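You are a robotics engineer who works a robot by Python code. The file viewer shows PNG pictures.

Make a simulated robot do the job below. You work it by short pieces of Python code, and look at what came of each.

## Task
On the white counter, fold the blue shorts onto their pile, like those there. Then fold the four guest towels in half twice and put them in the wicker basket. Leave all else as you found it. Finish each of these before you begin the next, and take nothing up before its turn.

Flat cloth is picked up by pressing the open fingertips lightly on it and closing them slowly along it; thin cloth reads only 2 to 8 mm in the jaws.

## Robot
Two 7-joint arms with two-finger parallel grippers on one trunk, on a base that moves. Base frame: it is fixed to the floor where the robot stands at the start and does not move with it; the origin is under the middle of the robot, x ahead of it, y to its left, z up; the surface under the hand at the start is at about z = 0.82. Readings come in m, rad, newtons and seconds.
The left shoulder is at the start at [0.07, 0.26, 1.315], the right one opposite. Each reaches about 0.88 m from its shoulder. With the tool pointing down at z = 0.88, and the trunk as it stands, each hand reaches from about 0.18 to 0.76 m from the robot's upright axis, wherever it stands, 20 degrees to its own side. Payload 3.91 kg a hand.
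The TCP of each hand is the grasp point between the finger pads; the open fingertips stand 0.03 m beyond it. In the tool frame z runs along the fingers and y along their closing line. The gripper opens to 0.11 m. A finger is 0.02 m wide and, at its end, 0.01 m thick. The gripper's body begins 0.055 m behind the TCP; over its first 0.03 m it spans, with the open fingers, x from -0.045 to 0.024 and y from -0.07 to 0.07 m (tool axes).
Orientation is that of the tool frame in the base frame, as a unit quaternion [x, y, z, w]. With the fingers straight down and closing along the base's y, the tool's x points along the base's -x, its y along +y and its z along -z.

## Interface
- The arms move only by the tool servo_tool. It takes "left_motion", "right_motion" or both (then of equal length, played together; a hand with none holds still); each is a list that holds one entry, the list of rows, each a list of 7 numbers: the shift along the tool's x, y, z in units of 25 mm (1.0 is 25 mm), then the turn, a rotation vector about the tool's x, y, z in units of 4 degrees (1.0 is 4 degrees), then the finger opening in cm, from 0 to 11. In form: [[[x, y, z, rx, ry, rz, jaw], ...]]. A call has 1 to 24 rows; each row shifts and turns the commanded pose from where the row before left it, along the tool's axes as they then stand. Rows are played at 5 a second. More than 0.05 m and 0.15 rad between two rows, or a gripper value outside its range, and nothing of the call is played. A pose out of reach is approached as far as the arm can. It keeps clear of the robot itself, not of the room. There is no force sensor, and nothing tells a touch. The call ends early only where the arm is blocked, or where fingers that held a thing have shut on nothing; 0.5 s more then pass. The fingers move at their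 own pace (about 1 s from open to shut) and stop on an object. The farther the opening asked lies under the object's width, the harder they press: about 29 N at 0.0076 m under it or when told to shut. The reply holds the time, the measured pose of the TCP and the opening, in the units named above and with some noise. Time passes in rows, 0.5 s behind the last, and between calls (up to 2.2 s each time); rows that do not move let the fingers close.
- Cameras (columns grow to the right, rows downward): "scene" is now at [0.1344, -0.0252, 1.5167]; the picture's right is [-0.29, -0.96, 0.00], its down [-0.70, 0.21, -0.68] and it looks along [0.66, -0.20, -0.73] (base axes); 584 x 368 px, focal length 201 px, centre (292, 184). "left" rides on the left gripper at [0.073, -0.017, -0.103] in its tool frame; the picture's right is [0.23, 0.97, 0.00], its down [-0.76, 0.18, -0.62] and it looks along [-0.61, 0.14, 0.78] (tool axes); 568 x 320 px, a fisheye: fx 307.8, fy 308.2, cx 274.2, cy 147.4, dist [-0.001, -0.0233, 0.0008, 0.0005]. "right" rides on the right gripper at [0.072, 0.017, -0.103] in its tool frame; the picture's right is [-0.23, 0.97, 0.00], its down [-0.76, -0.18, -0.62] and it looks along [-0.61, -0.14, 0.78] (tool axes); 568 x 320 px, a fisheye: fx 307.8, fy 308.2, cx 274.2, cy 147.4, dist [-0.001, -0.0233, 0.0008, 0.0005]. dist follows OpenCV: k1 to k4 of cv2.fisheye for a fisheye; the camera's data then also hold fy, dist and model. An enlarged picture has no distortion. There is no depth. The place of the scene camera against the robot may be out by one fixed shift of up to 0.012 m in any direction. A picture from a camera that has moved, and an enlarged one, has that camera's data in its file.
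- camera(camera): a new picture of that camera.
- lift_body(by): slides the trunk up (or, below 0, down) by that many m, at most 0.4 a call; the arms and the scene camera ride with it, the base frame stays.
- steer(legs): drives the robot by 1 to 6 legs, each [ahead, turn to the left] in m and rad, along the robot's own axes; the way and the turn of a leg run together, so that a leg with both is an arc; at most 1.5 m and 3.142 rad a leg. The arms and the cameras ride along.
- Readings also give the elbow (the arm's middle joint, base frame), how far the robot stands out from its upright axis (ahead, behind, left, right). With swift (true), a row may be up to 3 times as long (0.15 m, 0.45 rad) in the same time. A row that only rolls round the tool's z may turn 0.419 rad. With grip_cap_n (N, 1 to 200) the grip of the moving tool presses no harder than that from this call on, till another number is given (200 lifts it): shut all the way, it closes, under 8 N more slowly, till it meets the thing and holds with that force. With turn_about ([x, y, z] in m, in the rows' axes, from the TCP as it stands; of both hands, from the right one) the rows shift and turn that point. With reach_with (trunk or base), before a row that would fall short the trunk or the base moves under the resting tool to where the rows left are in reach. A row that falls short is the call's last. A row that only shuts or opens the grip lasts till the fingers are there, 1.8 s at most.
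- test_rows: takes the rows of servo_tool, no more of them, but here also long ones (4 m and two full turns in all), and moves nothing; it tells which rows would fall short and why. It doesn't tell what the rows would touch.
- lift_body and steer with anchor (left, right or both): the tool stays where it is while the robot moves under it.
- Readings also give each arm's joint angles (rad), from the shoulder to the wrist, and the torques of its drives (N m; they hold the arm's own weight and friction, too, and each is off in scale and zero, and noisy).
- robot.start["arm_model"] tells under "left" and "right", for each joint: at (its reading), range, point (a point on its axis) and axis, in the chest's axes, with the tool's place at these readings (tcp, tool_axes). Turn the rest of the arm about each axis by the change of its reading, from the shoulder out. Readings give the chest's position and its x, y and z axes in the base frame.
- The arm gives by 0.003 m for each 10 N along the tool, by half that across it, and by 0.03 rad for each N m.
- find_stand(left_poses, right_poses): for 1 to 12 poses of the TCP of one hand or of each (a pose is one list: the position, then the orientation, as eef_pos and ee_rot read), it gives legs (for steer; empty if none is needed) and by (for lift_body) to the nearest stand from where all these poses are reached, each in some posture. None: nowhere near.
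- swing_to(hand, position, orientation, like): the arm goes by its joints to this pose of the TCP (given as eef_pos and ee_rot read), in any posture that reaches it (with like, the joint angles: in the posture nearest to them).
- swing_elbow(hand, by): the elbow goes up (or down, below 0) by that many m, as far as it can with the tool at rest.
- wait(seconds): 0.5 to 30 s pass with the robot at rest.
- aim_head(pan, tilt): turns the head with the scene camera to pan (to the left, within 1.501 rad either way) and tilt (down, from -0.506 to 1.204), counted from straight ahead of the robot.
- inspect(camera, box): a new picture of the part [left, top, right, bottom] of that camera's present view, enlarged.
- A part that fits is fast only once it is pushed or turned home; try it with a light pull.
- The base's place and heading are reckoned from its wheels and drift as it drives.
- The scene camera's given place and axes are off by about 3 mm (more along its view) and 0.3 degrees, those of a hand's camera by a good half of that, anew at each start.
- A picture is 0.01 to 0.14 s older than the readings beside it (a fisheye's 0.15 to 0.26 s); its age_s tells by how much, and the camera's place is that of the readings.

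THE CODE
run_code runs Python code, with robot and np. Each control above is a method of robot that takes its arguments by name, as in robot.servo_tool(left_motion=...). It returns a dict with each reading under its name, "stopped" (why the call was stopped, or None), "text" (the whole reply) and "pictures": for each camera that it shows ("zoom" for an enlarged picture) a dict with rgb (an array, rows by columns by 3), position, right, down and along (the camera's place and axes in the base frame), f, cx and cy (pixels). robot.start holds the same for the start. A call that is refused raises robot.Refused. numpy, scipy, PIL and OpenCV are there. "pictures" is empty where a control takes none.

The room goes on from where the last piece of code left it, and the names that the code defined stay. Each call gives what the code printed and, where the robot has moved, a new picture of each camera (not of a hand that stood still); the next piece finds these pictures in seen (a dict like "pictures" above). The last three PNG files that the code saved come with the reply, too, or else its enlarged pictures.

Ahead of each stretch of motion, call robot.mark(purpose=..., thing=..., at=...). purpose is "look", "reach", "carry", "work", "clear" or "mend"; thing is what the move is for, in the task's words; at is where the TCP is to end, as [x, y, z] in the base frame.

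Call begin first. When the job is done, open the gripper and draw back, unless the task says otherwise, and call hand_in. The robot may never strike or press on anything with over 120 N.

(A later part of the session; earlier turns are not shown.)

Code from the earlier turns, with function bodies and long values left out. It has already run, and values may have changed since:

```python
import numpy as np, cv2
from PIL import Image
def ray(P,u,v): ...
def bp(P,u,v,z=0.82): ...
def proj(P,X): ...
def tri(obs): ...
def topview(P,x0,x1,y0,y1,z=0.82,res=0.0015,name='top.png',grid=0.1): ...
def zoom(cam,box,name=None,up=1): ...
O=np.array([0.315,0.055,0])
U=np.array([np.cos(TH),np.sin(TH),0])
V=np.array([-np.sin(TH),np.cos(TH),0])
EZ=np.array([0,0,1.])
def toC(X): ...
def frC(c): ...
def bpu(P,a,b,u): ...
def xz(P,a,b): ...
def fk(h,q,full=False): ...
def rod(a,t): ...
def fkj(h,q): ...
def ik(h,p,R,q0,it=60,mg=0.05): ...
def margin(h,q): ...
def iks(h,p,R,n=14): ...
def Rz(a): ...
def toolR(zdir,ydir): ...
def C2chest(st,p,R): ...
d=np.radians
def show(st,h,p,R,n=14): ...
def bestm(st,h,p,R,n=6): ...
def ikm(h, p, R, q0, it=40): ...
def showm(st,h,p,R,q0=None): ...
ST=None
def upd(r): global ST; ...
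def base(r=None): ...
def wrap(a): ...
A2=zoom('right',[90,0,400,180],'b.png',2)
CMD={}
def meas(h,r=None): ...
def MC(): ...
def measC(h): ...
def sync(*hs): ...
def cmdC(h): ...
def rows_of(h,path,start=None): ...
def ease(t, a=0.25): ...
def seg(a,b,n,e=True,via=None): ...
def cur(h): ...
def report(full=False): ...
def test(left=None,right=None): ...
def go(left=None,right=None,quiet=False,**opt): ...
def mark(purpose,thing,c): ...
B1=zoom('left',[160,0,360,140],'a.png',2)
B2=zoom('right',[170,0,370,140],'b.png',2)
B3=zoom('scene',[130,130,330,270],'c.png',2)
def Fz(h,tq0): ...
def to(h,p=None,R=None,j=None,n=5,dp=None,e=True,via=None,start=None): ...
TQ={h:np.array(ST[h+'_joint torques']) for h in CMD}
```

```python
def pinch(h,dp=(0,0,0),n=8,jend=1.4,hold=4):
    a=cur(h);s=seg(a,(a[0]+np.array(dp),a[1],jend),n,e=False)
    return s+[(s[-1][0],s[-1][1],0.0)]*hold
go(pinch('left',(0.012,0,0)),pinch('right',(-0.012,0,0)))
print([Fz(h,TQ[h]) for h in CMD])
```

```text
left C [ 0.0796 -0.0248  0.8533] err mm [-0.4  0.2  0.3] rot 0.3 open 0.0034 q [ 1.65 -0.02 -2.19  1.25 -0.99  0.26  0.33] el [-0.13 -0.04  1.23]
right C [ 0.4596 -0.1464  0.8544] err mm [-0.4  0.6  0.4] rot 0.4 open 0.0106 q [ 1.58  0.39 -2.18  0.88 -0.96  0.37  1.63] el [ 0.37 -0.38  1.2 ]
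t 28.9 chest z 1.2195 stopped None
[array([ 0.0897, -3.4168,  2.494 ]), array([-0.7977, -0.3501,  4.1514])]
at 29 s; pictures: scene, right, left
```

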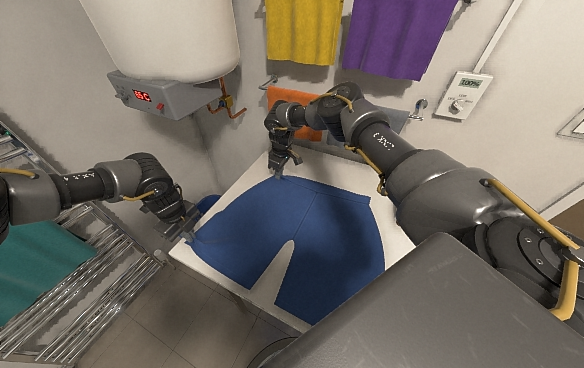

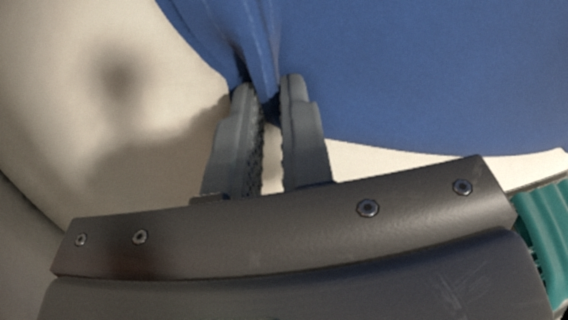

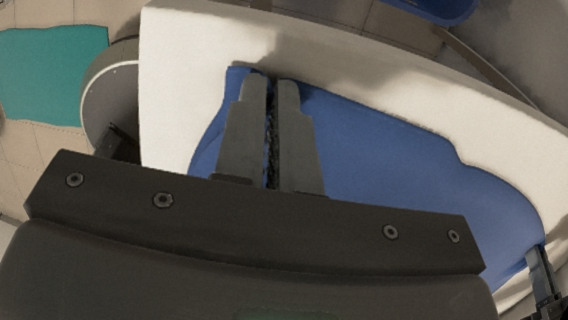

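```python
def stC():
    c=toC(ST['chest position']);ax=np.array(ST['chest axes'])[0];return (c[0],c[1],np.arctan2(ax@V,ax@U),c[2])
st=stC();print(st)
qL=np.array(ST['left_joint angles']);qR=np.array(ST['right_joint angles'])
midL=([0.085,-0.275,1.02],toolR([-0.1,-0.1,-1],[1,0,0]));midR=([0.455,-0.395,0.985],toolR([0.25,0.45,-1],[-1,0,0]))
for psi in [57,30,0,-6]:
    s=(st[0],st[1],d(psi),st[3]);print(psi,showm(s,'left',*midL,q0=qL),'|',showm(s,'right',*midR,q0=qR))
for psi in [0,-4,-8]:
    s=(st[0],st[1],d(psi),st[3])
    for zd in [(-0.25,-0.25,-1),(-0.35,-0.1,-1),(-0.45,0,-1)]: print(psi,zd,showm(s,'left',[0.085,-0.622,0.865],toolR(zd,[1,0,0]),q0=[1.5,-0.1,-1.9,2,-1,0,2]))
    print('   R',showm(s,'right',[0.452,-0.52,0.86],toolR([0.3,0.5,-1],[-1,0,0]),q0=qR))
L1=seen['left'];print([toC(bp(L1,a,b,0)) for a,b in [(107,26),(98,124)]])
```

```text
(np.float64(-0.1862502418259968), np.float64(-0.5377752387566369), np.float64(0.9949338830185893), np.float64(1.2195))
57 m0.16 [ 2.02 -0.24 -1.86  1.74 -1.07  0.5   1.02] el[0.4  0.14 0.15] | m0.31 [ 1.8   1.37 -1.82  2.15 -1.16 -0.28  1.77] el[ 0.17 -0.63  0.02]
30 m0.28 [ 2.07  0.23 -1.97  2.23 -0.97  0.33  1.45] el[0.41 0.32 0.17] | m0.50 [ 1.74  0.61 -1.85  1.71 -0.97 -0.14  1.66] el[ 0.39 -0.45  0.05]
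0 X0.057 | m0.18 [ 1.67 -0.23 -1.82  0.87 -0.94  0.2   1.26] el[ 0.43 -0.15  0.03]
-6 X0.080 | X0.009
0 (-0.25, -0.25, -1) m0.27 [ 1.47 -0.13 -1.88  1.97 -1.01 -0.11  2.02] el[ 0.44  0.18 -0.04]
0 (-0.35, -0.1, -1) m0.20 [ 1.49 -0.2  -1.87  1.84 -1.08  0.11  2.01] el[ 0.43  0.16 -0.04]
0 (-0.45, 0, -1) m0.15 [ 1.5  -0.25 -1.9   1.73 -1.11  0.28  1.98] el[ 0.43  0.14 -0.04]
   R m0.55 [ 1.36  0.15 -1.67  1.19 -0.84 -0.13  1.02] el[ 0.44 -0.29 -0.08]
-4 (-0.25, -0.25, -1) m0.32 [ 1.49 -0.08 -1.9   2.03 -0.98 -0.14  2.08] el[ 0.44  0.2  -0.04]
-4 (-0.35, -0.1, -1) m0.26 [ 1.51 -0.14 -1.9   1.91 -1.04  0.08  2.08] el[ 0.44  0.18 -0.03]
-4 (-0.45, 0, -1) m0.22 [ 1.52 -0.19 -1.92  1.8  -1.06  0.25  2.06] el[ 0.44  0.16 -0.03]
   R m0.44 [ 1.37  0.04 -1.67  1.07 -0.85 -0.07  0.97] el[ 0.44 -0.24 -0.08]
-8 (-0.25, -0.25, -1) m0.38 [ 1.49 -0.02 -1.9   2.09 -0.98 -0.18  2.14] el[ 0.45  0.22 -0.04]
-8 (-0.35, -0.1, -1) m0.32 [ 1.52 -0.08 -1.92  1.97 -1.    0.05  2.14] el[ 0.44  0.2  -0.03]
-8 (-0.45, 0, -1) m0.28 [ 1.53 -0.12 -1.94  1.87 -1.01  0.22  2.12] el[ 0.44  0.19 -0.02]
   R m0.32 [ 1.36 -0.08 -1.67  0.93 -0.86 -0.02  0.9 ] el[ 0.44 -0.2  -0.08]
[array([-0.444 , -0.3052,  0.    ]), array([-0.5145, -0.7402,  0.    ])]
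at 29 s; pictures: none, as the robot has not moved
```

```python
for pos in [[0.10,-0.30,1.0],[0.10,-0.33,0.99],[0.10,-0.36,0.99]]:
  for zd in [(-0.25,-0.25,-1),(-0.35,-0.35,-1)]:
    print(pos,zd)
    for psi in [57,25,0]:
        s=(st[0],st[1],d(psi),st[3]);print('    ',psi,showm(s,'left',pos,toolR(zd,[1,0,0]),q0=[1.9,0,-1.9,2,-1,0.3,1.4]))
```

```text
[0.1, -0.3, 1.0] (-0.25, -0.25, -1)
     57 m0.07 [ 1.9  -0.33 -1.85  1.52 -1.16  0.67  0.86] el[0.4  0.11 0.1 ]
     25 m0.36 [ 1.93  0.32 -1.95  2.16 -0.97  0.43  1.39] el[0.42 0.35 0.12]
     0 X0.019
[0.1, -0.3, 1.0] (-0.35, -0.35, -1)
     57 m0.05 [ 1.87 -0.35 -1.89  1.41 -1.19  0.8   0.74] el[0.4  0.1  0.09]
     25 m0.42 [ 1.89  0.35 -1.94  2.09 -0.96  0.53  1.3 ] el[0.42 0.36 0.1 ]
     0 X0.004
[0.1, -0.33, 0.99] (-0.25, -0.25, -1)
     57 m0.03 [ 1.82 -0.37 -1.77  1.52 -1.25  0.59  0.89] el[0.4  0.1  0.08]
     25 m0.36 [ 1.9   0.25 -1.93  2.15 -0.95  0.39  1.46] el[0.43 0.32 0.11]
     0 X0.018
[0.1, -0.33, 0.99] (-0.35, -0.35, -1)
     57 m0.02 [ 1.74 -0.38 -1.72  1.38 -1.39  0.65  0.72] el[0.41 0.09 0.05]
     25 m0.42 [ 1.86  0.28 -1.93  2.09 -0.92  0.49  1.37] el[0.43 0.34 0.1 ]
     0 X0.004
[0.1, -0.36, 0.99] (-0.25, -0.25, -1)
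     57 X0.009
     25 m0.37 [ 1.9   0.17 -1.91  2.15 -0.92  0.37  1.54] el[0.43 0.3  0.11]
     0 X0.015
[0.1, -0.36, 0.99] (-0.35, -0.35, -1)
     57 X0.011
     25 m0.42 [ 1.85  0.21 -1.9   2.09 -0.91  0.47  1.45] el[0.43 0.31 0.09]
     0 X0.003
at 29 s; pictures: none, as the robot has not moved
```

```python
pl=to('left',[0.092,-0.275,1.01],toolR([-0.15,-0.15,-1],[1,0,0]),n=18,via=[0.085,-0.04,0.99])
pr=to('right',[0.455,-0.385,0.98],toolR([0.2,0.45,-1],[-1,0,0]),n=18,via=[0.457,-0.17,1.01])
t=test(pl,pr)
if 'every row' in t['text']:
    mark('work','blue shorts',[0.085,-0.622,0.865]);go(pl,pr)
```

```text
every row is in reach
left C [ 0.0915 -0.2744  1.0086] err mm [-0.5  0.6 -1.4] rot 0.1 open 0.0034 q [ 1.89 -0.25 -1.77  1.63 -1.24  0.5   0.9 ] el [-0.08 -0.12  1.32]
right C [ 0.4554 -0.3841  0.9791] err mm [ 0.4  0.9 -0.9] rot 0.3 open 0.0104 q [ 2.    1.33 -2.09  2.11 -1.04 -0.22  1.75] el [ 0.43 -0.72  1.25]
t 33.0 chest z 1.2196 stopped None
at 33 s; pictures: scene, right, left
```

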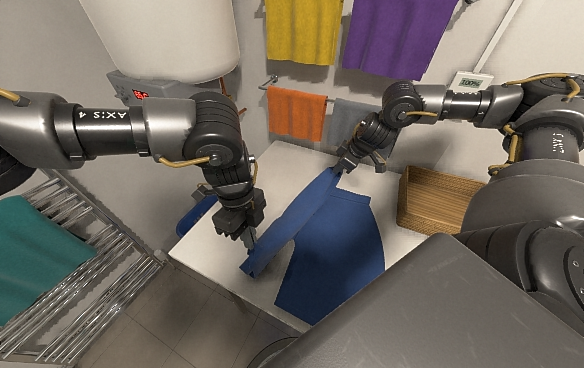

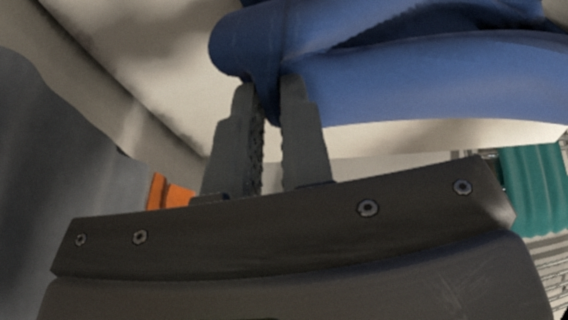

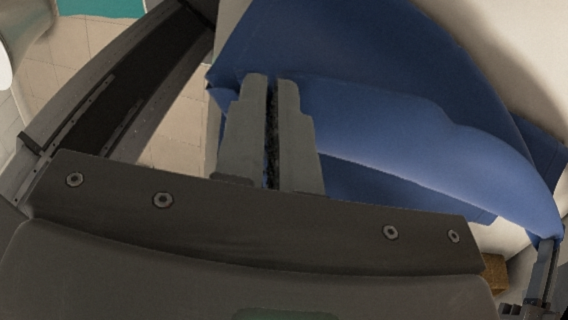

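```python
robot.aim_head(pan=0.0,tilt=0.8)
r=upd(robot.steer(legs=[[0,float(d(-46))]],anchor='both'));print(r['stopped']);report();print(stC())
```

```text
None
left C [ 0.0886 -0.2719  1.0088] err mm [-3.4  3.1 -1.2] rot 0.5 open 0.0034 q [ 2.    0.64 -1.94  2.51 -1.07  0.26  1.65] el [ 0.08 -0.01  1.34]
right C [ 0.4541 -0.3773  0.9792] err mm [-0.9  7.7 -0.8] rot 0.4 open 0.0104 q [ 1.75  0.04 -1.98  1.2  -0.8   0.19  1.52] el [ 0.3  -0.69  1.28]
t 42.6 chest z 1.2191 stopped None
(np.float64(-0.185757134772797), np.float64(-0.5371142959194076), np.float64(0.20270806059405316), np.float64(1.2191))
at 43 s; pictures: scene, right, left
```

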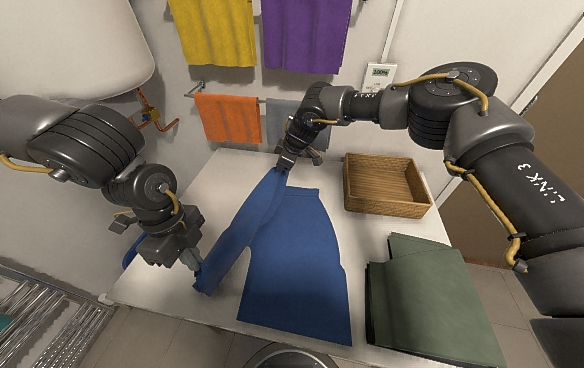

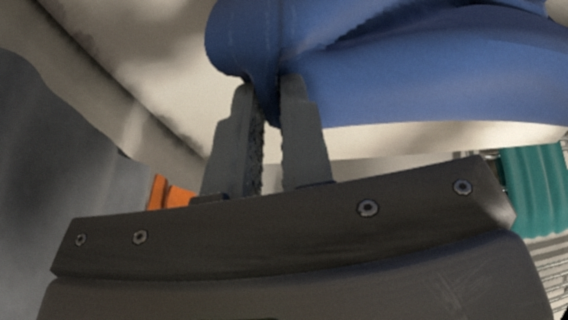

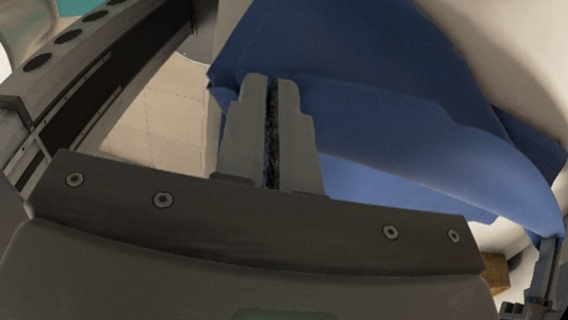

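```python
sync()
def topC(P,u0,u1,v0,v1,z=0.826,res=0.001,name='top.png',grid=0.05,marks=()):
    us=np.arange(u1,u0,-res);vs=np.arange(v1,v0,-res)
    UU,VV=np.meshgrid(us,vs,indexing='ij')
    X=O+UU.ravel()[:,None]*U+VV.ravel()[:,None]*V+z*EZ
    uv=proj(P,X).reshape(len(us),len(vs),2).astype(np.float32)
    im=cv2.remap(np.ascontiguousarray(P['rgb']),uv[...,0],uv[...,1],cv2.INTER_CUBIC).copy()
    if grid:
        for x in np.arange(np.ceil(u0/grid)*grid,u1,grid):
            r=int(round((u1-x)/res));cv2.putText(im,'%.2f'%x,(2,r+4),0,0.4,(255,0,0),1)
            for y in np.arange(np.ceil(v0/grid)*grid,v1,grid):
                c=int(round((v1-y)/res));cv2.drawMarker(im,(c,r),(255,0,0),0,5,1)
        for y in np.arange(np.ceil(v0/grid)*grid,v1,grid):
            c=int(round((v1-y)/res));cv2.putText(im,'%.2f'%y,(c-18,12),0,0.35,(255,0,0),1)
    for m in marks: cv2.circle(im,(int(round((v1-m[1])/res)),int(round((u1-m[0])/res))),4,(0,255,0),1)
    if name: Image.fromarray(im).save(name)
    return im
def zoomC(u0,u1,v0,v1,z=0.826,cam='scene',name=None):
    P=robot.camera(camera=cam)['pictures'][cam]
    uv=proj(P,[frC([a,b,z]) for a in (u0,u1) for b in (v0,v1)]);H,W=P['rgb'].shape[:2]
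    box=[int(max(0,uv[:,0].min())),int(max(0,uv[:,1].min())),int(min(W,uv[:,0].max()+1)),int(min(H,uv[:,1].max()+1))]
    return zoom(cam,box,name,2)
C1=zoomC(-0.02,0.6,-0.7,-0.1,name='a.png');topC(C1,-0.05,0.65,-0.8,0.05,name='b.png')
C2=zoomC(-0.02,0.4,-1.0,-0.63);topC(C2,-0.05,0.45,-1.05,-0.55,z=0.85,name='c.png');
```

```text
at 43 s; pictures: a.png, b.png, c.png
```

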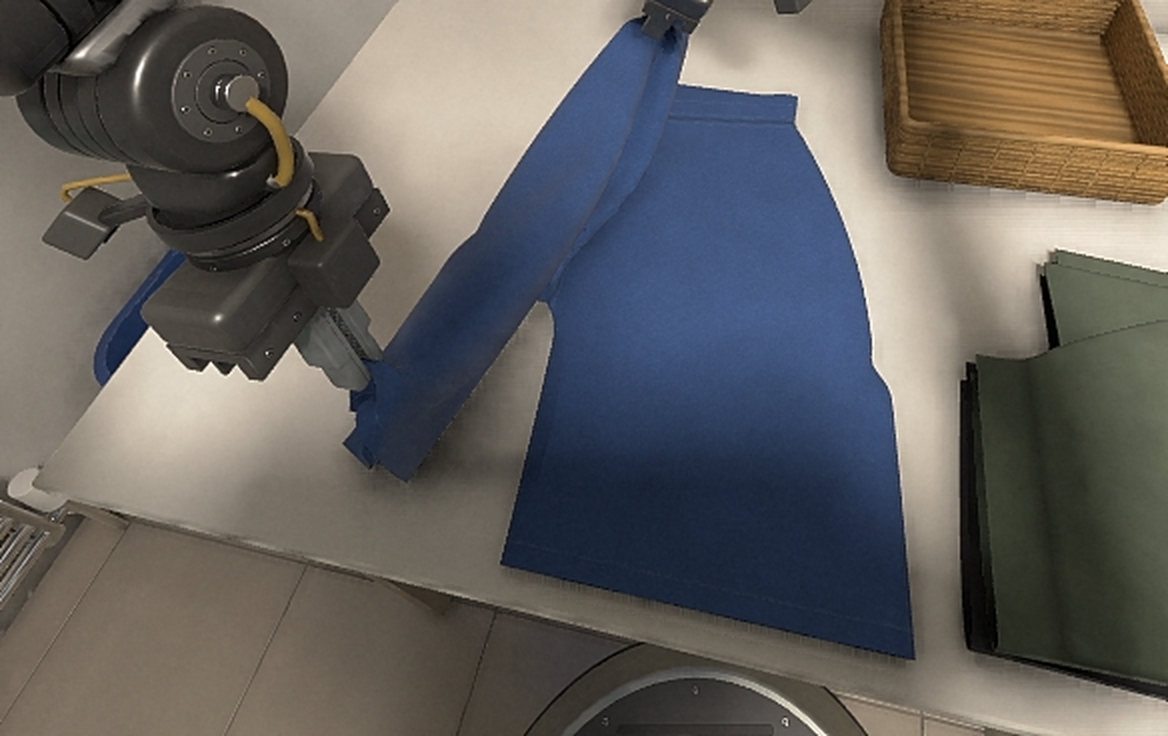

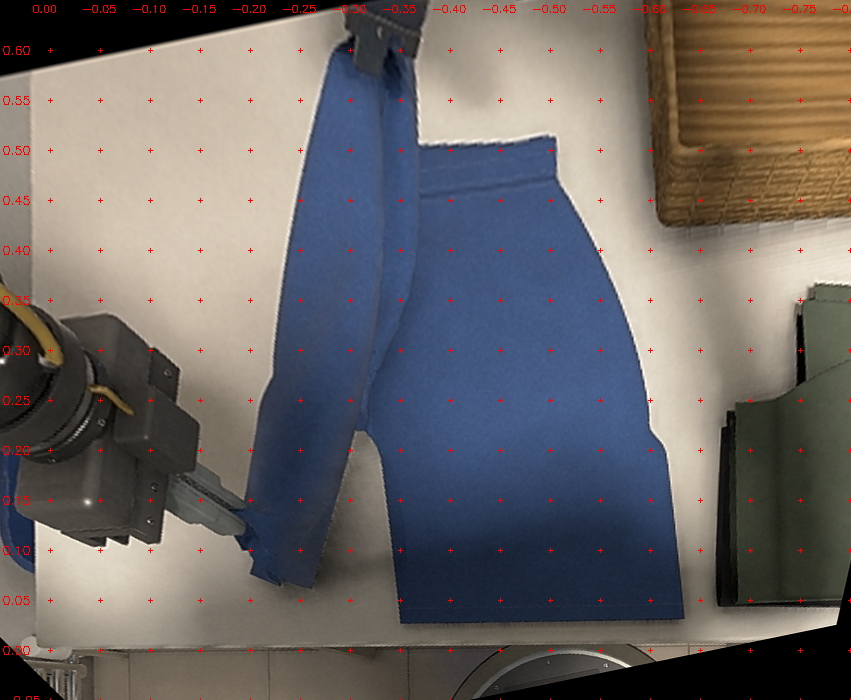

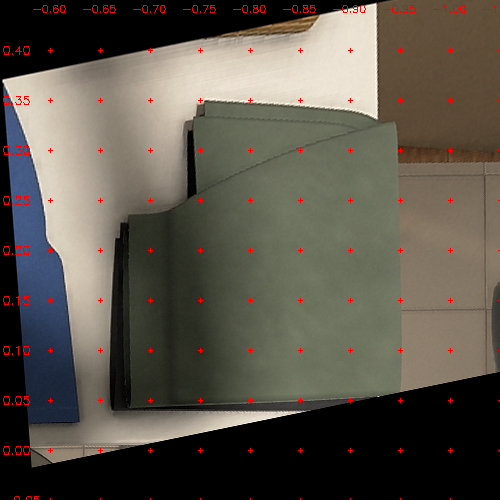

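```python
def tcp_for(tip,R): return np.array(tip)-0.03*R[:,2]
RL1=toolR([-0.33,-0.3,-1],[1,0,0]);RR1=toolR([0.2,0.6,-1],[-1,0,0])
pl=to('left',tcp_for([0.083,-0.605,0.86],RL1),RL1,n=20,via=[0.095,-0.52,1.02])
pr=to('right',tcp_for([0.462,-0.482,0.858],RR1),RR1,n=20,via=[0.455,-0.46,0.97])
print([round(np.linalg.norm(a[0]+0.03*a[1][:,2]-b[0]-0.03*b[1][:,2]),3) for a,b in zip(pl,pr)])
t=test(pl,pr)
if 'every row' in t['text']: go(pl,pr)
```

```text
[np.float64(0.386), np.float64(0.384), np.float64(0.382), np.float64(0.38), np.float64(0.377), np.float64(0.376), np.float64(0.376), np.float64(0.376), np.float64(0.377), np.float64(0.379), np.float64(0.381), np.float64(0.383), np.float64(0.386), np.float64(0.389), np.float64(0.392), np.float64(0.394), np.float64(0.396), np.float64(0.397), np.float64(0.398), np.float64(0.398)]
every row is in reach
left C [ 0.0933 -0.5967  0.8868] err mm [ 1.2  0.1 -0.6] rot 0.6 open 0.0034 q [ 1.62 -0.24 -1.96  1.88 -0.82  0.12  1.86] el [ 0.21 -0.31  1.22]
right C [ 0.4558 -0.4977  0.8832] err mm [-1.1 -0.5 -0.2] rot 0.4 open 0.0106 q [ 1.58  0.39 -2.04  1.45 -0.55  0.04  1.35] el [ 0.31 -0.82  1.21]
t 47.2 chest z 1.219 stopped None
at 47 s; pictures: scene, right, left
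```

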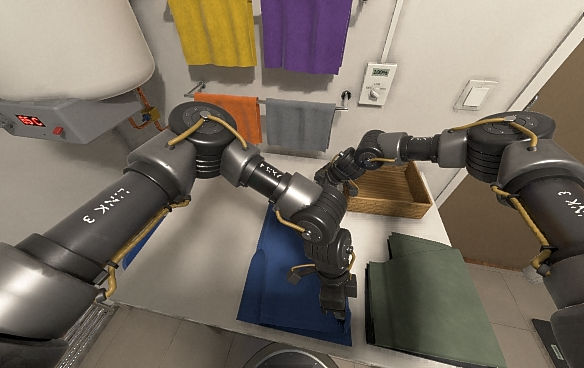

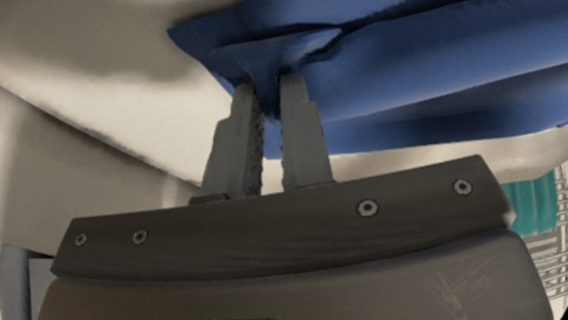

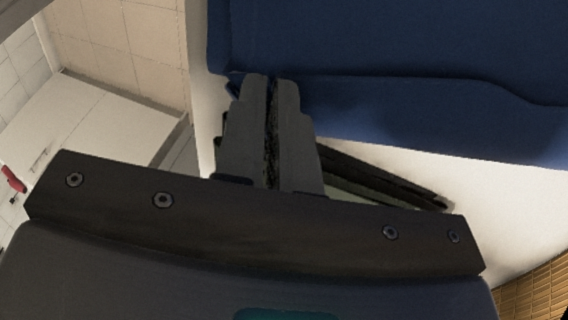

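```python
C1=zoomC(-0.02,0.6,-0.7,-0.25,name='a.png')
C2=zoom('left',[150,0,450,200],'b.png',2)
C3=zoom('right',[130,0,430,200],'c.png',2)
```

```text
at 47 s; pictures: a.png, b.png, c.png
```

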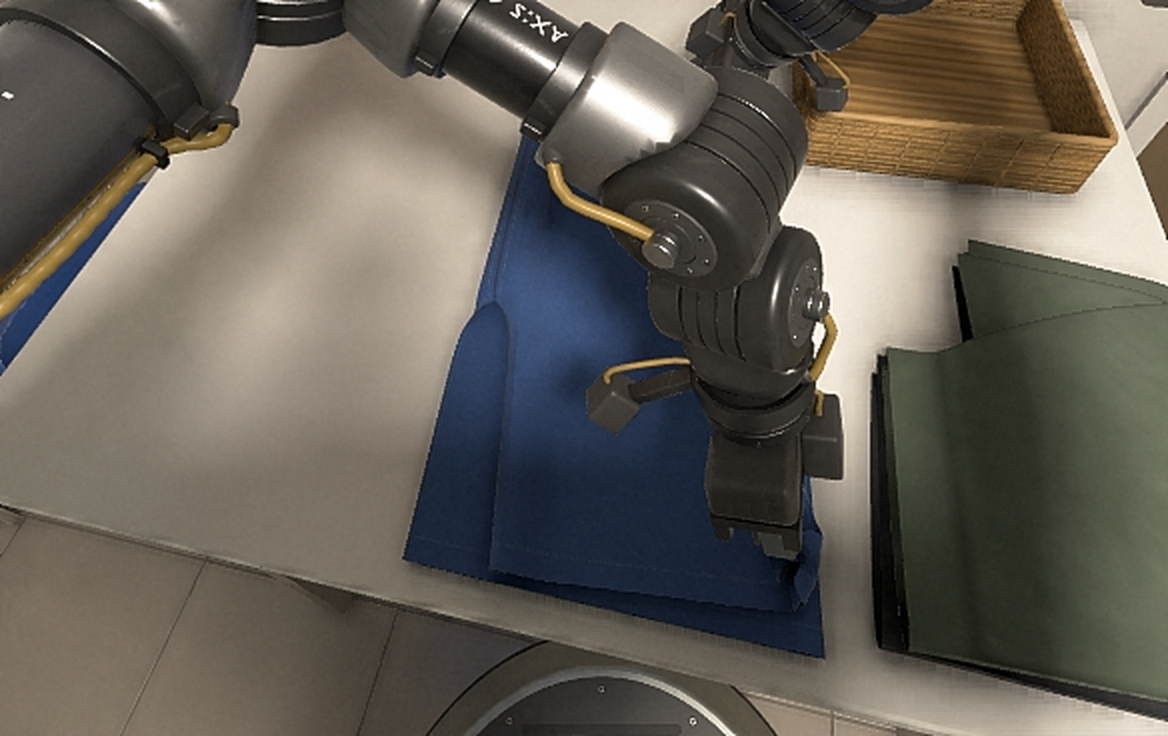

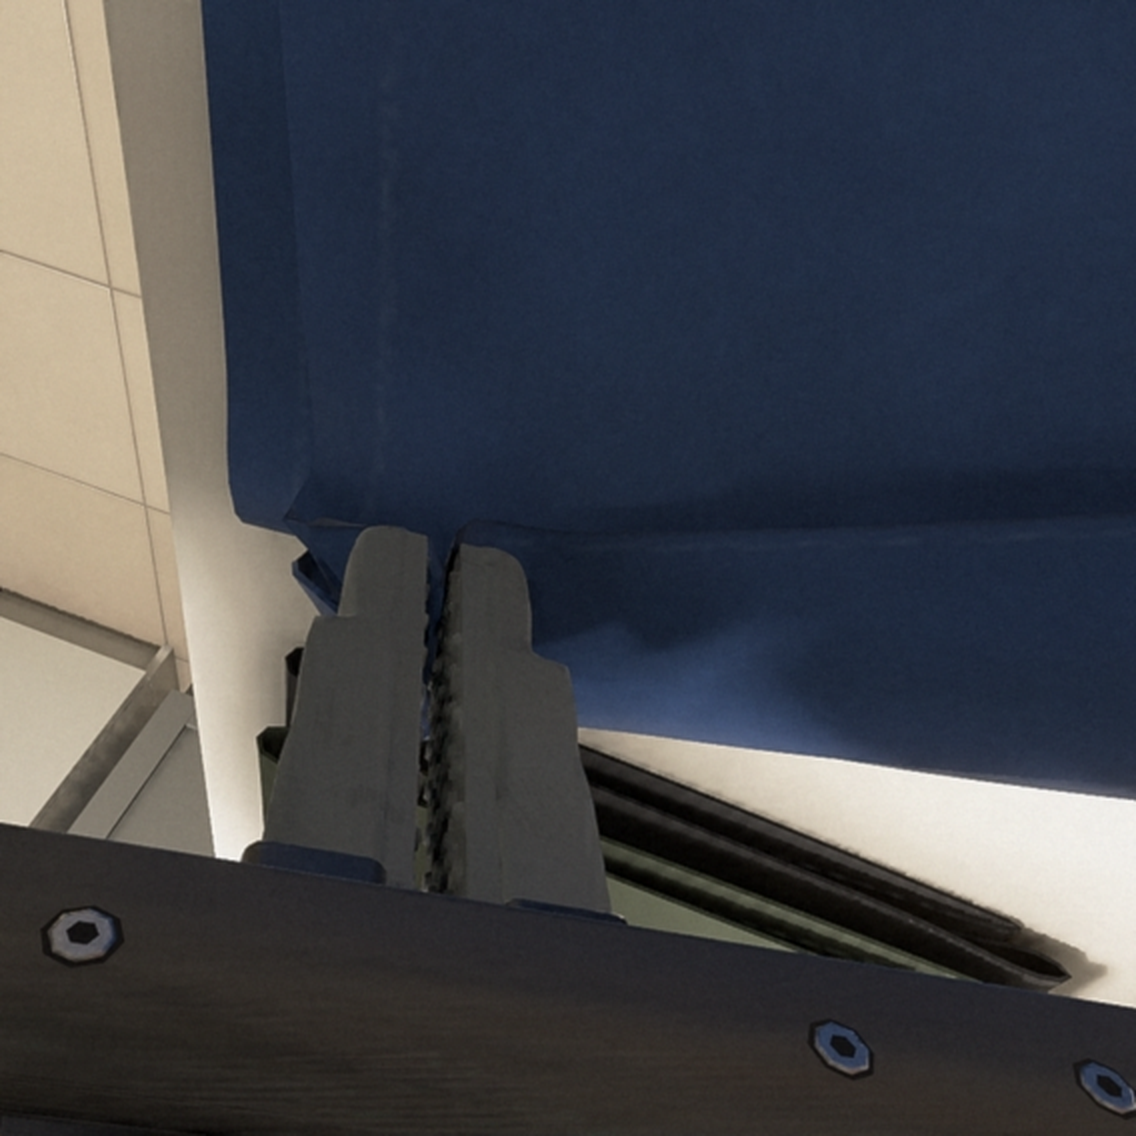

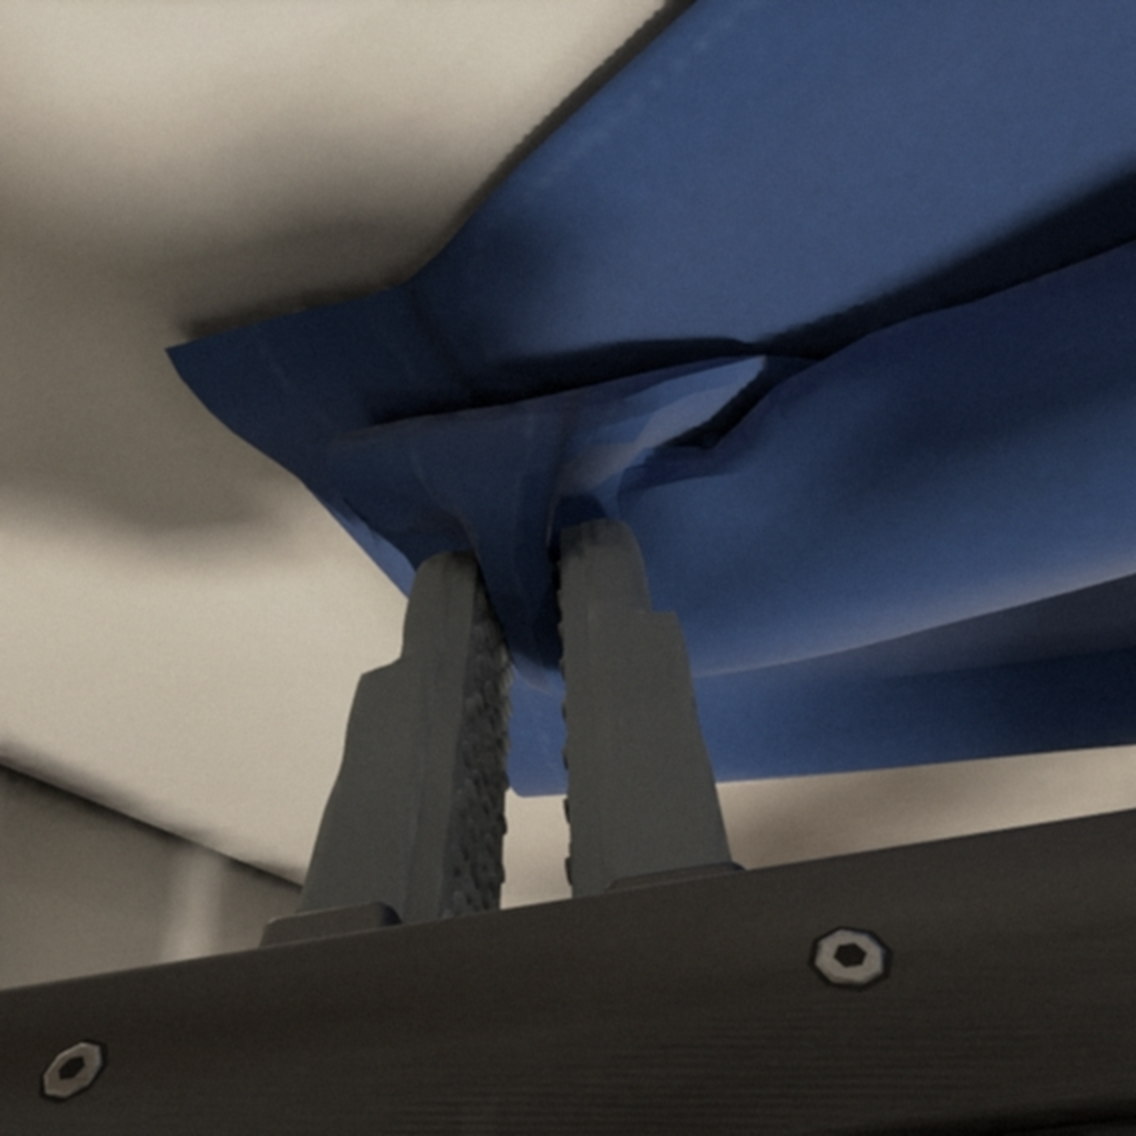

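```python
def tipseg(h,tip,R=None,n=10,via=None,j=None,start=None,e=True):
    a=start or cur(h);R=a[1] if R is None else R
    s=seg((a[0]+0.03*a[1][:,2],a[1],a[2]),(np.array(tip,float),R,a[2] if j is None else j),n,e,via)
    return [(p-0.03*Rr[:,2],Rr,jj) for p,Rr,jj in s]
def tip(h): p,R=measC(h);return p+0.03*R[:,2]
def dists(pl,pr): return [float(round(np.linalg.norm(a[0]+0.03*a[1][:,2]-b[0]-0.03*b[1][:,2]),3)) for a,b in zip(pl,pr)]
pl=tipseg('left',[0.085,-0.395,1.095],toolR([-0.25,0,-1],[1,0,0]),n=16,via=[0.085,-0.54,1.03])
pr=tipseg('right',[0.457,-0.385,0.982],n=16,via=[0.46,-0.45,0.95])
print(dists(pl,pr))
t=test(pl,pr)
if 'every row' in t['text']:
    mark('mend','blue shorts',[0.085,-0.395,1.12]);go(pl,pr);C1=zoomC(-0.02,0.6,-0.7,-0.2,name='a.png')
```

```text
[0.398, 0.397, 0.396, 0.394, 0.393, 0.392, 0.39, 0.389, 0.389, 0.388, 0.388, 0.388, 0.388, 0.389, 0.389, 0.389]
every row is in reach
left C [ 0.0922 -0.395   1.1239] err mm [-0.1 -0.  -0.2] rot 0.2 open 0.0034 q [ 2.21  0.24 -1.67  2.29 -1.06  0.72  1.99] el [ 0.12 -0.15  1.44]
right C [ 0.4522 -0.4     1.0076] err mm [0.3 0.2 0.2] rot 0.2 open 0.0104 q [ 1.77  0.19 -1.92  1.36 -0.74  0.15  1.54] el [ 0.31 -0.74  1.28]
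t 51.1 chest z 1.2189 stopped None
at 51 s; pictures: scene, right, left, a.png
```

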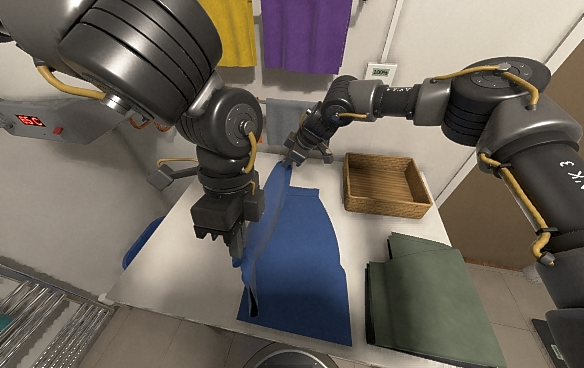

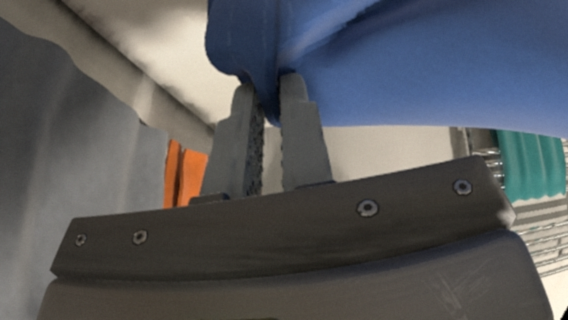

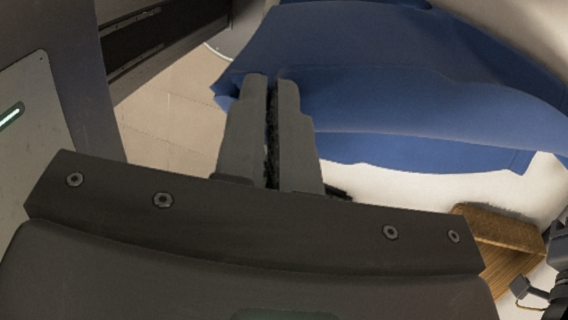

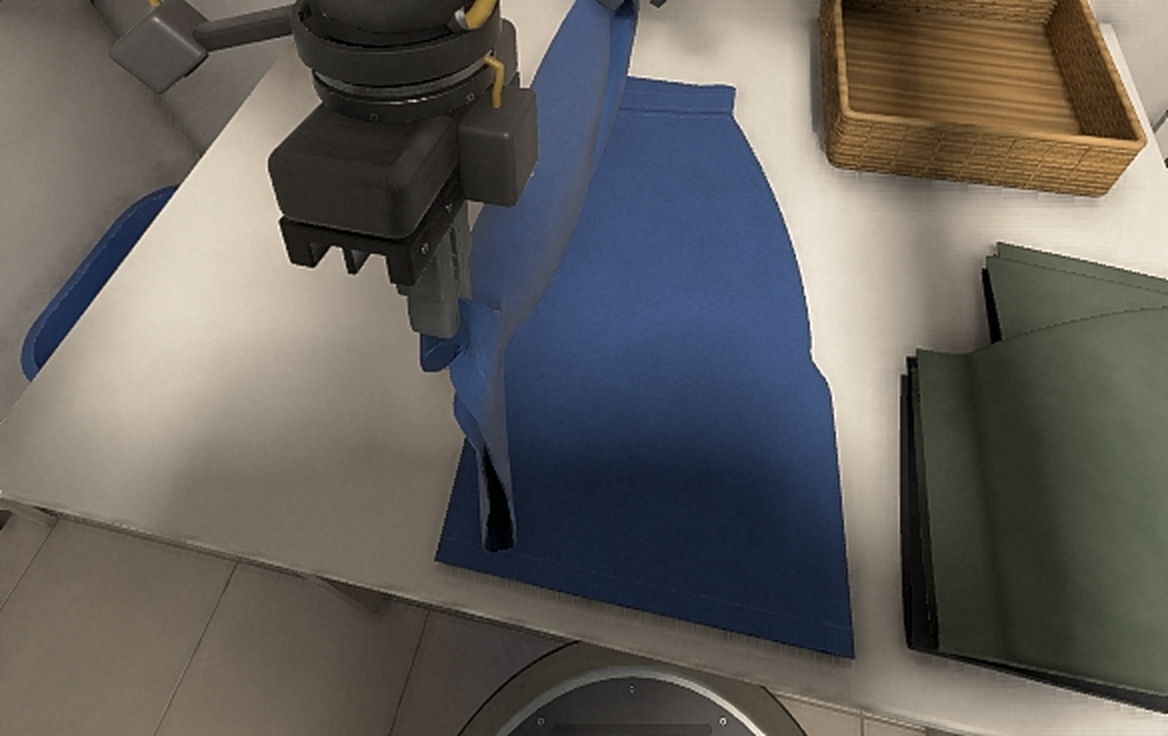

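```python
pl=tipseg('left',[0.083,-0.335,1.09],n=9,via=[0.085,-0.345,1.12])
pr=tipseg('right',[0.457,-0.355,0.982],n=9,via=[0.457,-0.365,0.99])
print(dists(pl,pr))
t=test(pl,pr)
if 'every row' in t['text']:
    go(pl,pr);C1=zoomC(-0.02,0.6,-0.7,-0.2,name='a.png');C2=zoom('left',[100,0,450,200],'b.png',2)
```

```text
[0.389, 0.39, 0.391, 0.391, 0.392, 0.391, 0.391, 0.39, 0.39]
every row is in reach
left C [ 0.0903 -0.3347  1.119 ] err mm [-0.   0.3 -0.1] rot 0.3 open 0.0034 q [ 2.21  0.4  -1.71  2.38 -1.13  0.72  1.87] el [ 0.09 -0.09  1.43]
right C [ 0.4514 -0.3698  1.0071] err mm [-0.6  0.4 -0.3] rot 0.2 open 0.0104 q [ 1.76  0.11 -1.92  1.28 -0.75  0.16  1.54] el [ 0.3  -0.71  1.28]
t 54.8 chest z 1.2189 stopped None
at 55 s; pictures: scene, right, left, a.png, b.png
```

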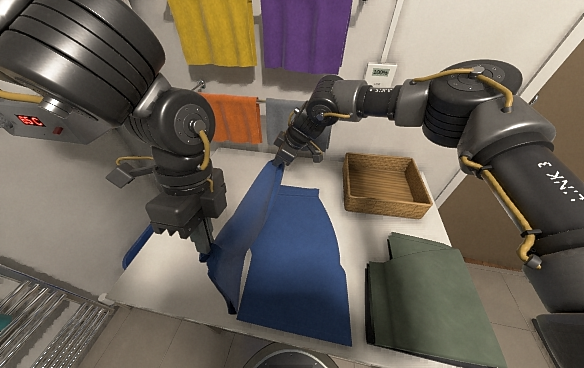

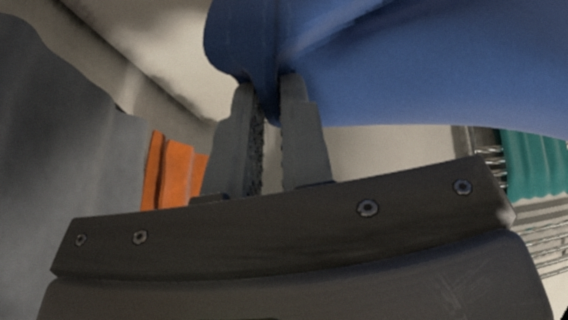

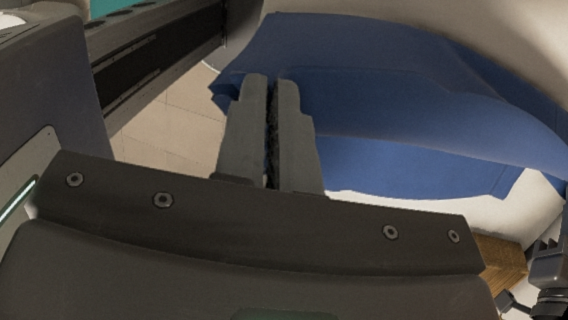

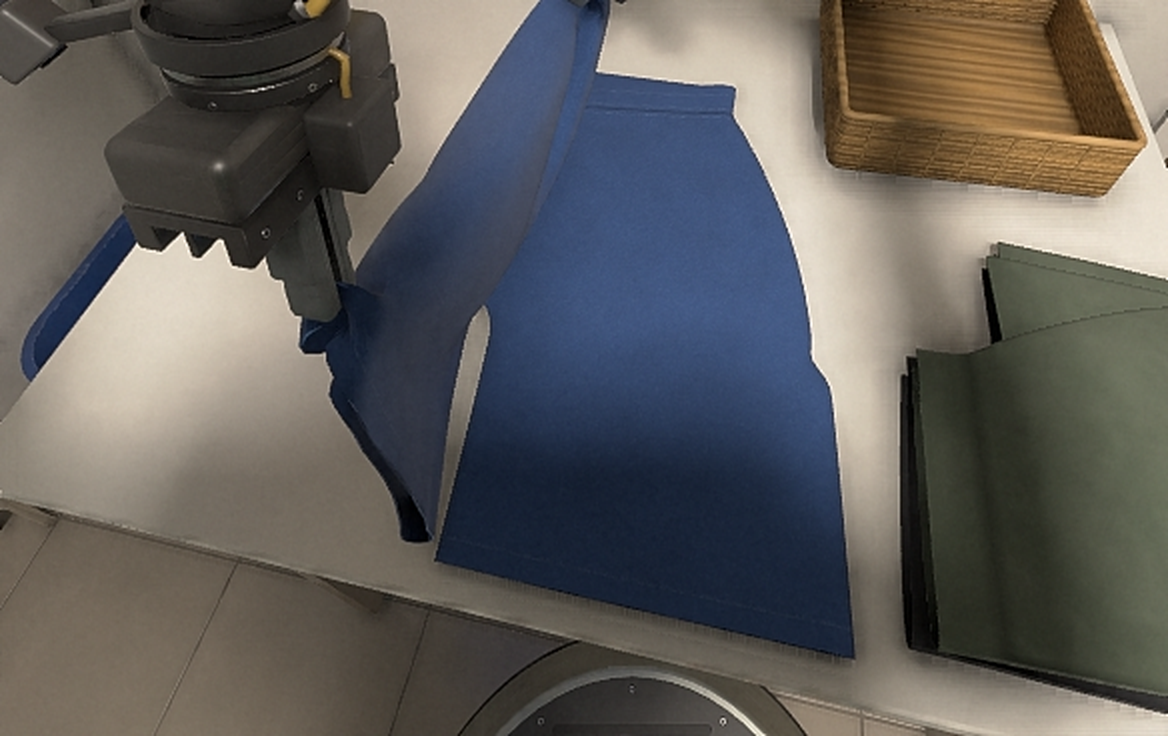

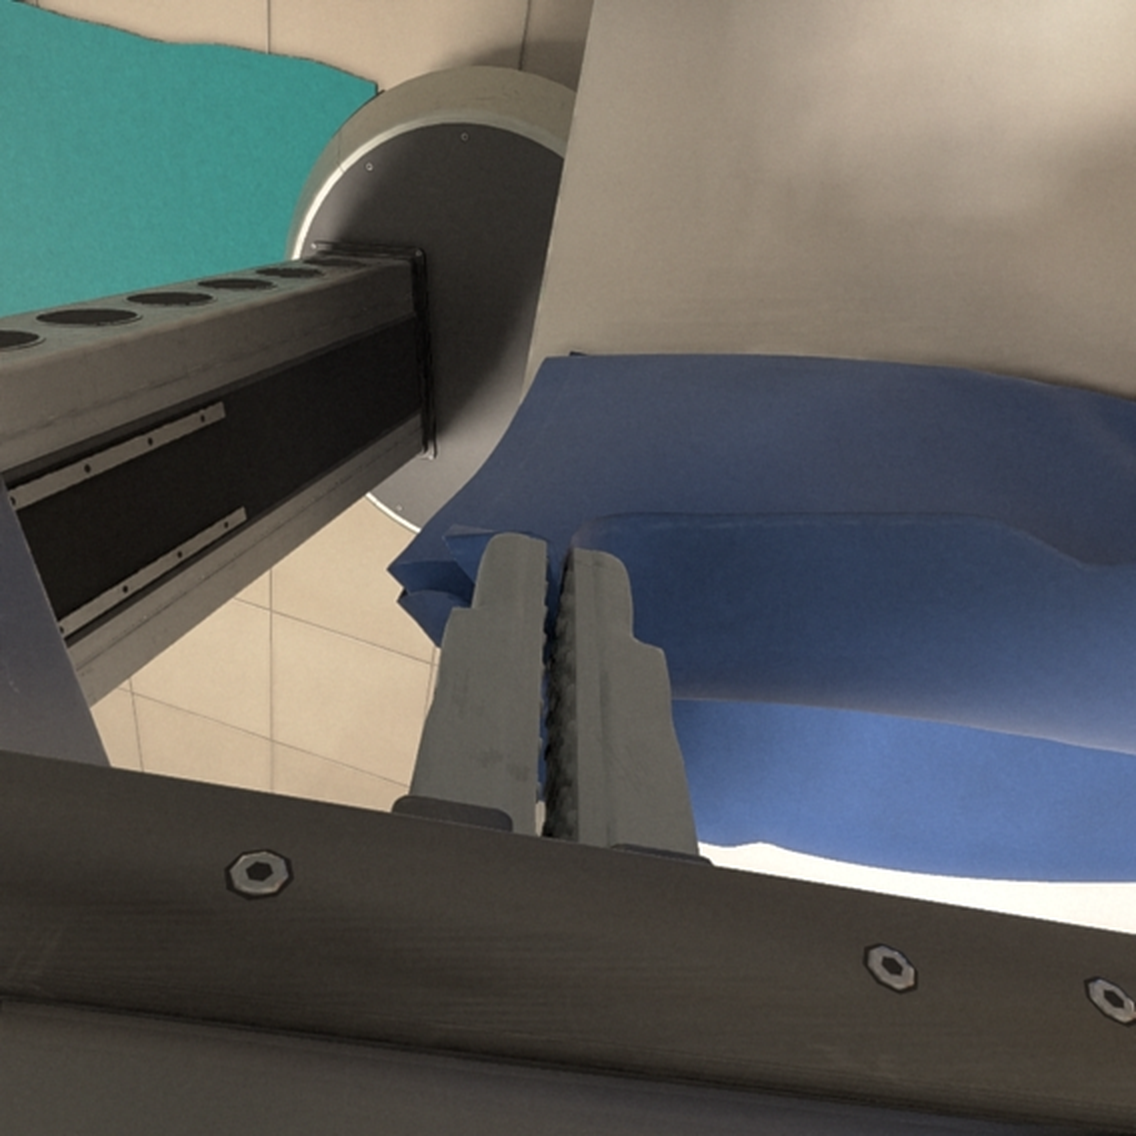

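```python
pl=tipseg('left',[0.082,-0.612,0.852],toolR([-0.36,-0.25,-1],[1,0,0]),n=22,via=[0.08,-0.555,1.045])
pr=tipseg('right',[0.461,-0.492,0.85],toolR([0.2,0.65,-1],[-1,0,0]),n=22,via=[0.459,-0.465,0.96])
print(dists(pl,pr));print([round(float(np.hypot(*(a[0]+0.03*a[1][:,2]-[0,-0.345,0.83])[1:])),3) for a in pl])
t=test(pl,pr)
if 'every row' in t['text']:
    mark('work','blue shorts',[0.09,-0.61,0.88]);go(pl,pr);C1=zoomC(-0.02,0.6,-0.7,-0.2,name='a.png')
```

```text
[0.39, 0.389, 0.389, 0.389, 0.389, 0.389, 0.389, 0.389, 0.389, 0.39, 0.391, 0.391, 0.392, 0.393, 0.394, 0.394, 0.395, 0.396, 0.397, 0.397, 0.397, 0.398]
[0.26, 0.258, 0.255, 0.252, 0.249, 0.247, 0.245, 0.244, 0.244, 0.245, 0.246, 0.247, 0.249, 0.25, 0.253, 0.255, 0.259, 0.262, 0.264, 0.266, 0.267, 0.268]
every row is in reach
left C [ 0.0933 -0.6053  0.8791] err mm [ 1.4 -0.2 -0.4] rot 0.6 open 0.0034 q [ 1.61 -0.29 -1.97  1.81 -0.84  0.18  1.86] el [ 0.2  -0.33  1.22]
right C [ 0.4553 -0.5091  0.8746] err mm [-0.8 -1.  -0.2] rot 0.3 open 0.0106 q [ 1.55  0.43 -2.03  1.46 -0.52  0.04  1.31] el [ 0.31 -0.84  1.2 ]
t 59.8 chest z 1.2194 stopped None
at 60 s; pictures: scene, right, left, a.png
```

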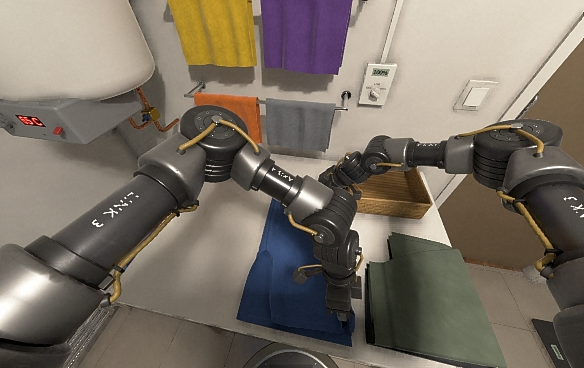

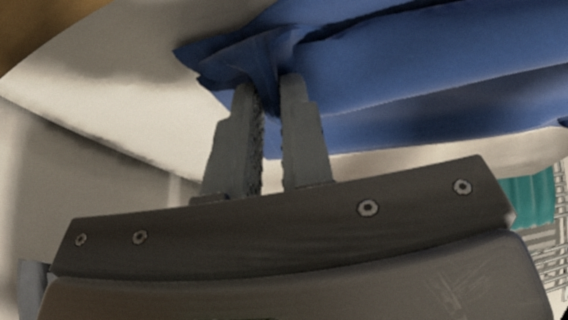

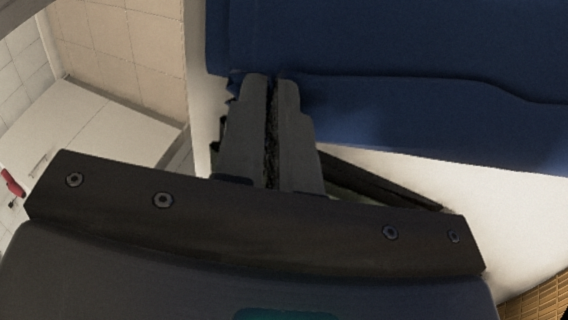

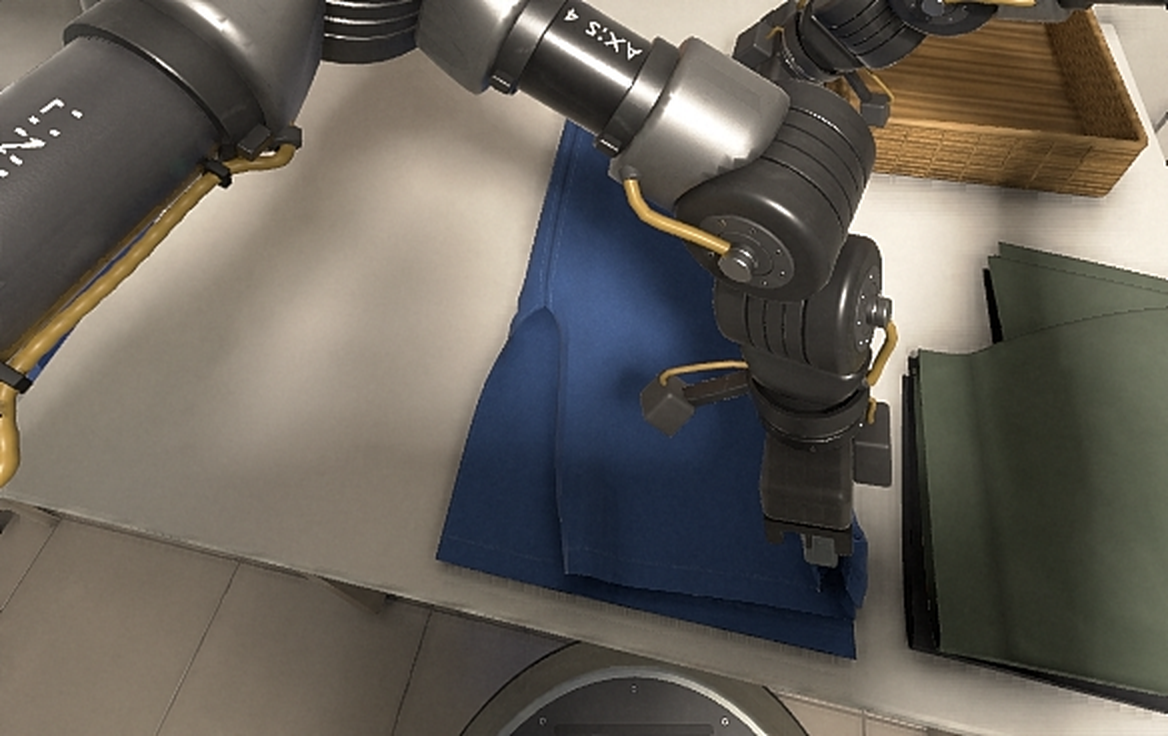

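```python
topC(C1,-0.05,0.6,-0.75,-0.2,z=0.832,name='a.png')
C2=zoom('right',[130,0,568,200],'b.png',2)
C3=zoom('left',[150,0,568,200],'c.png',2)
```

```text
at 60 s; pictures: a.png, b.png, c.png
```

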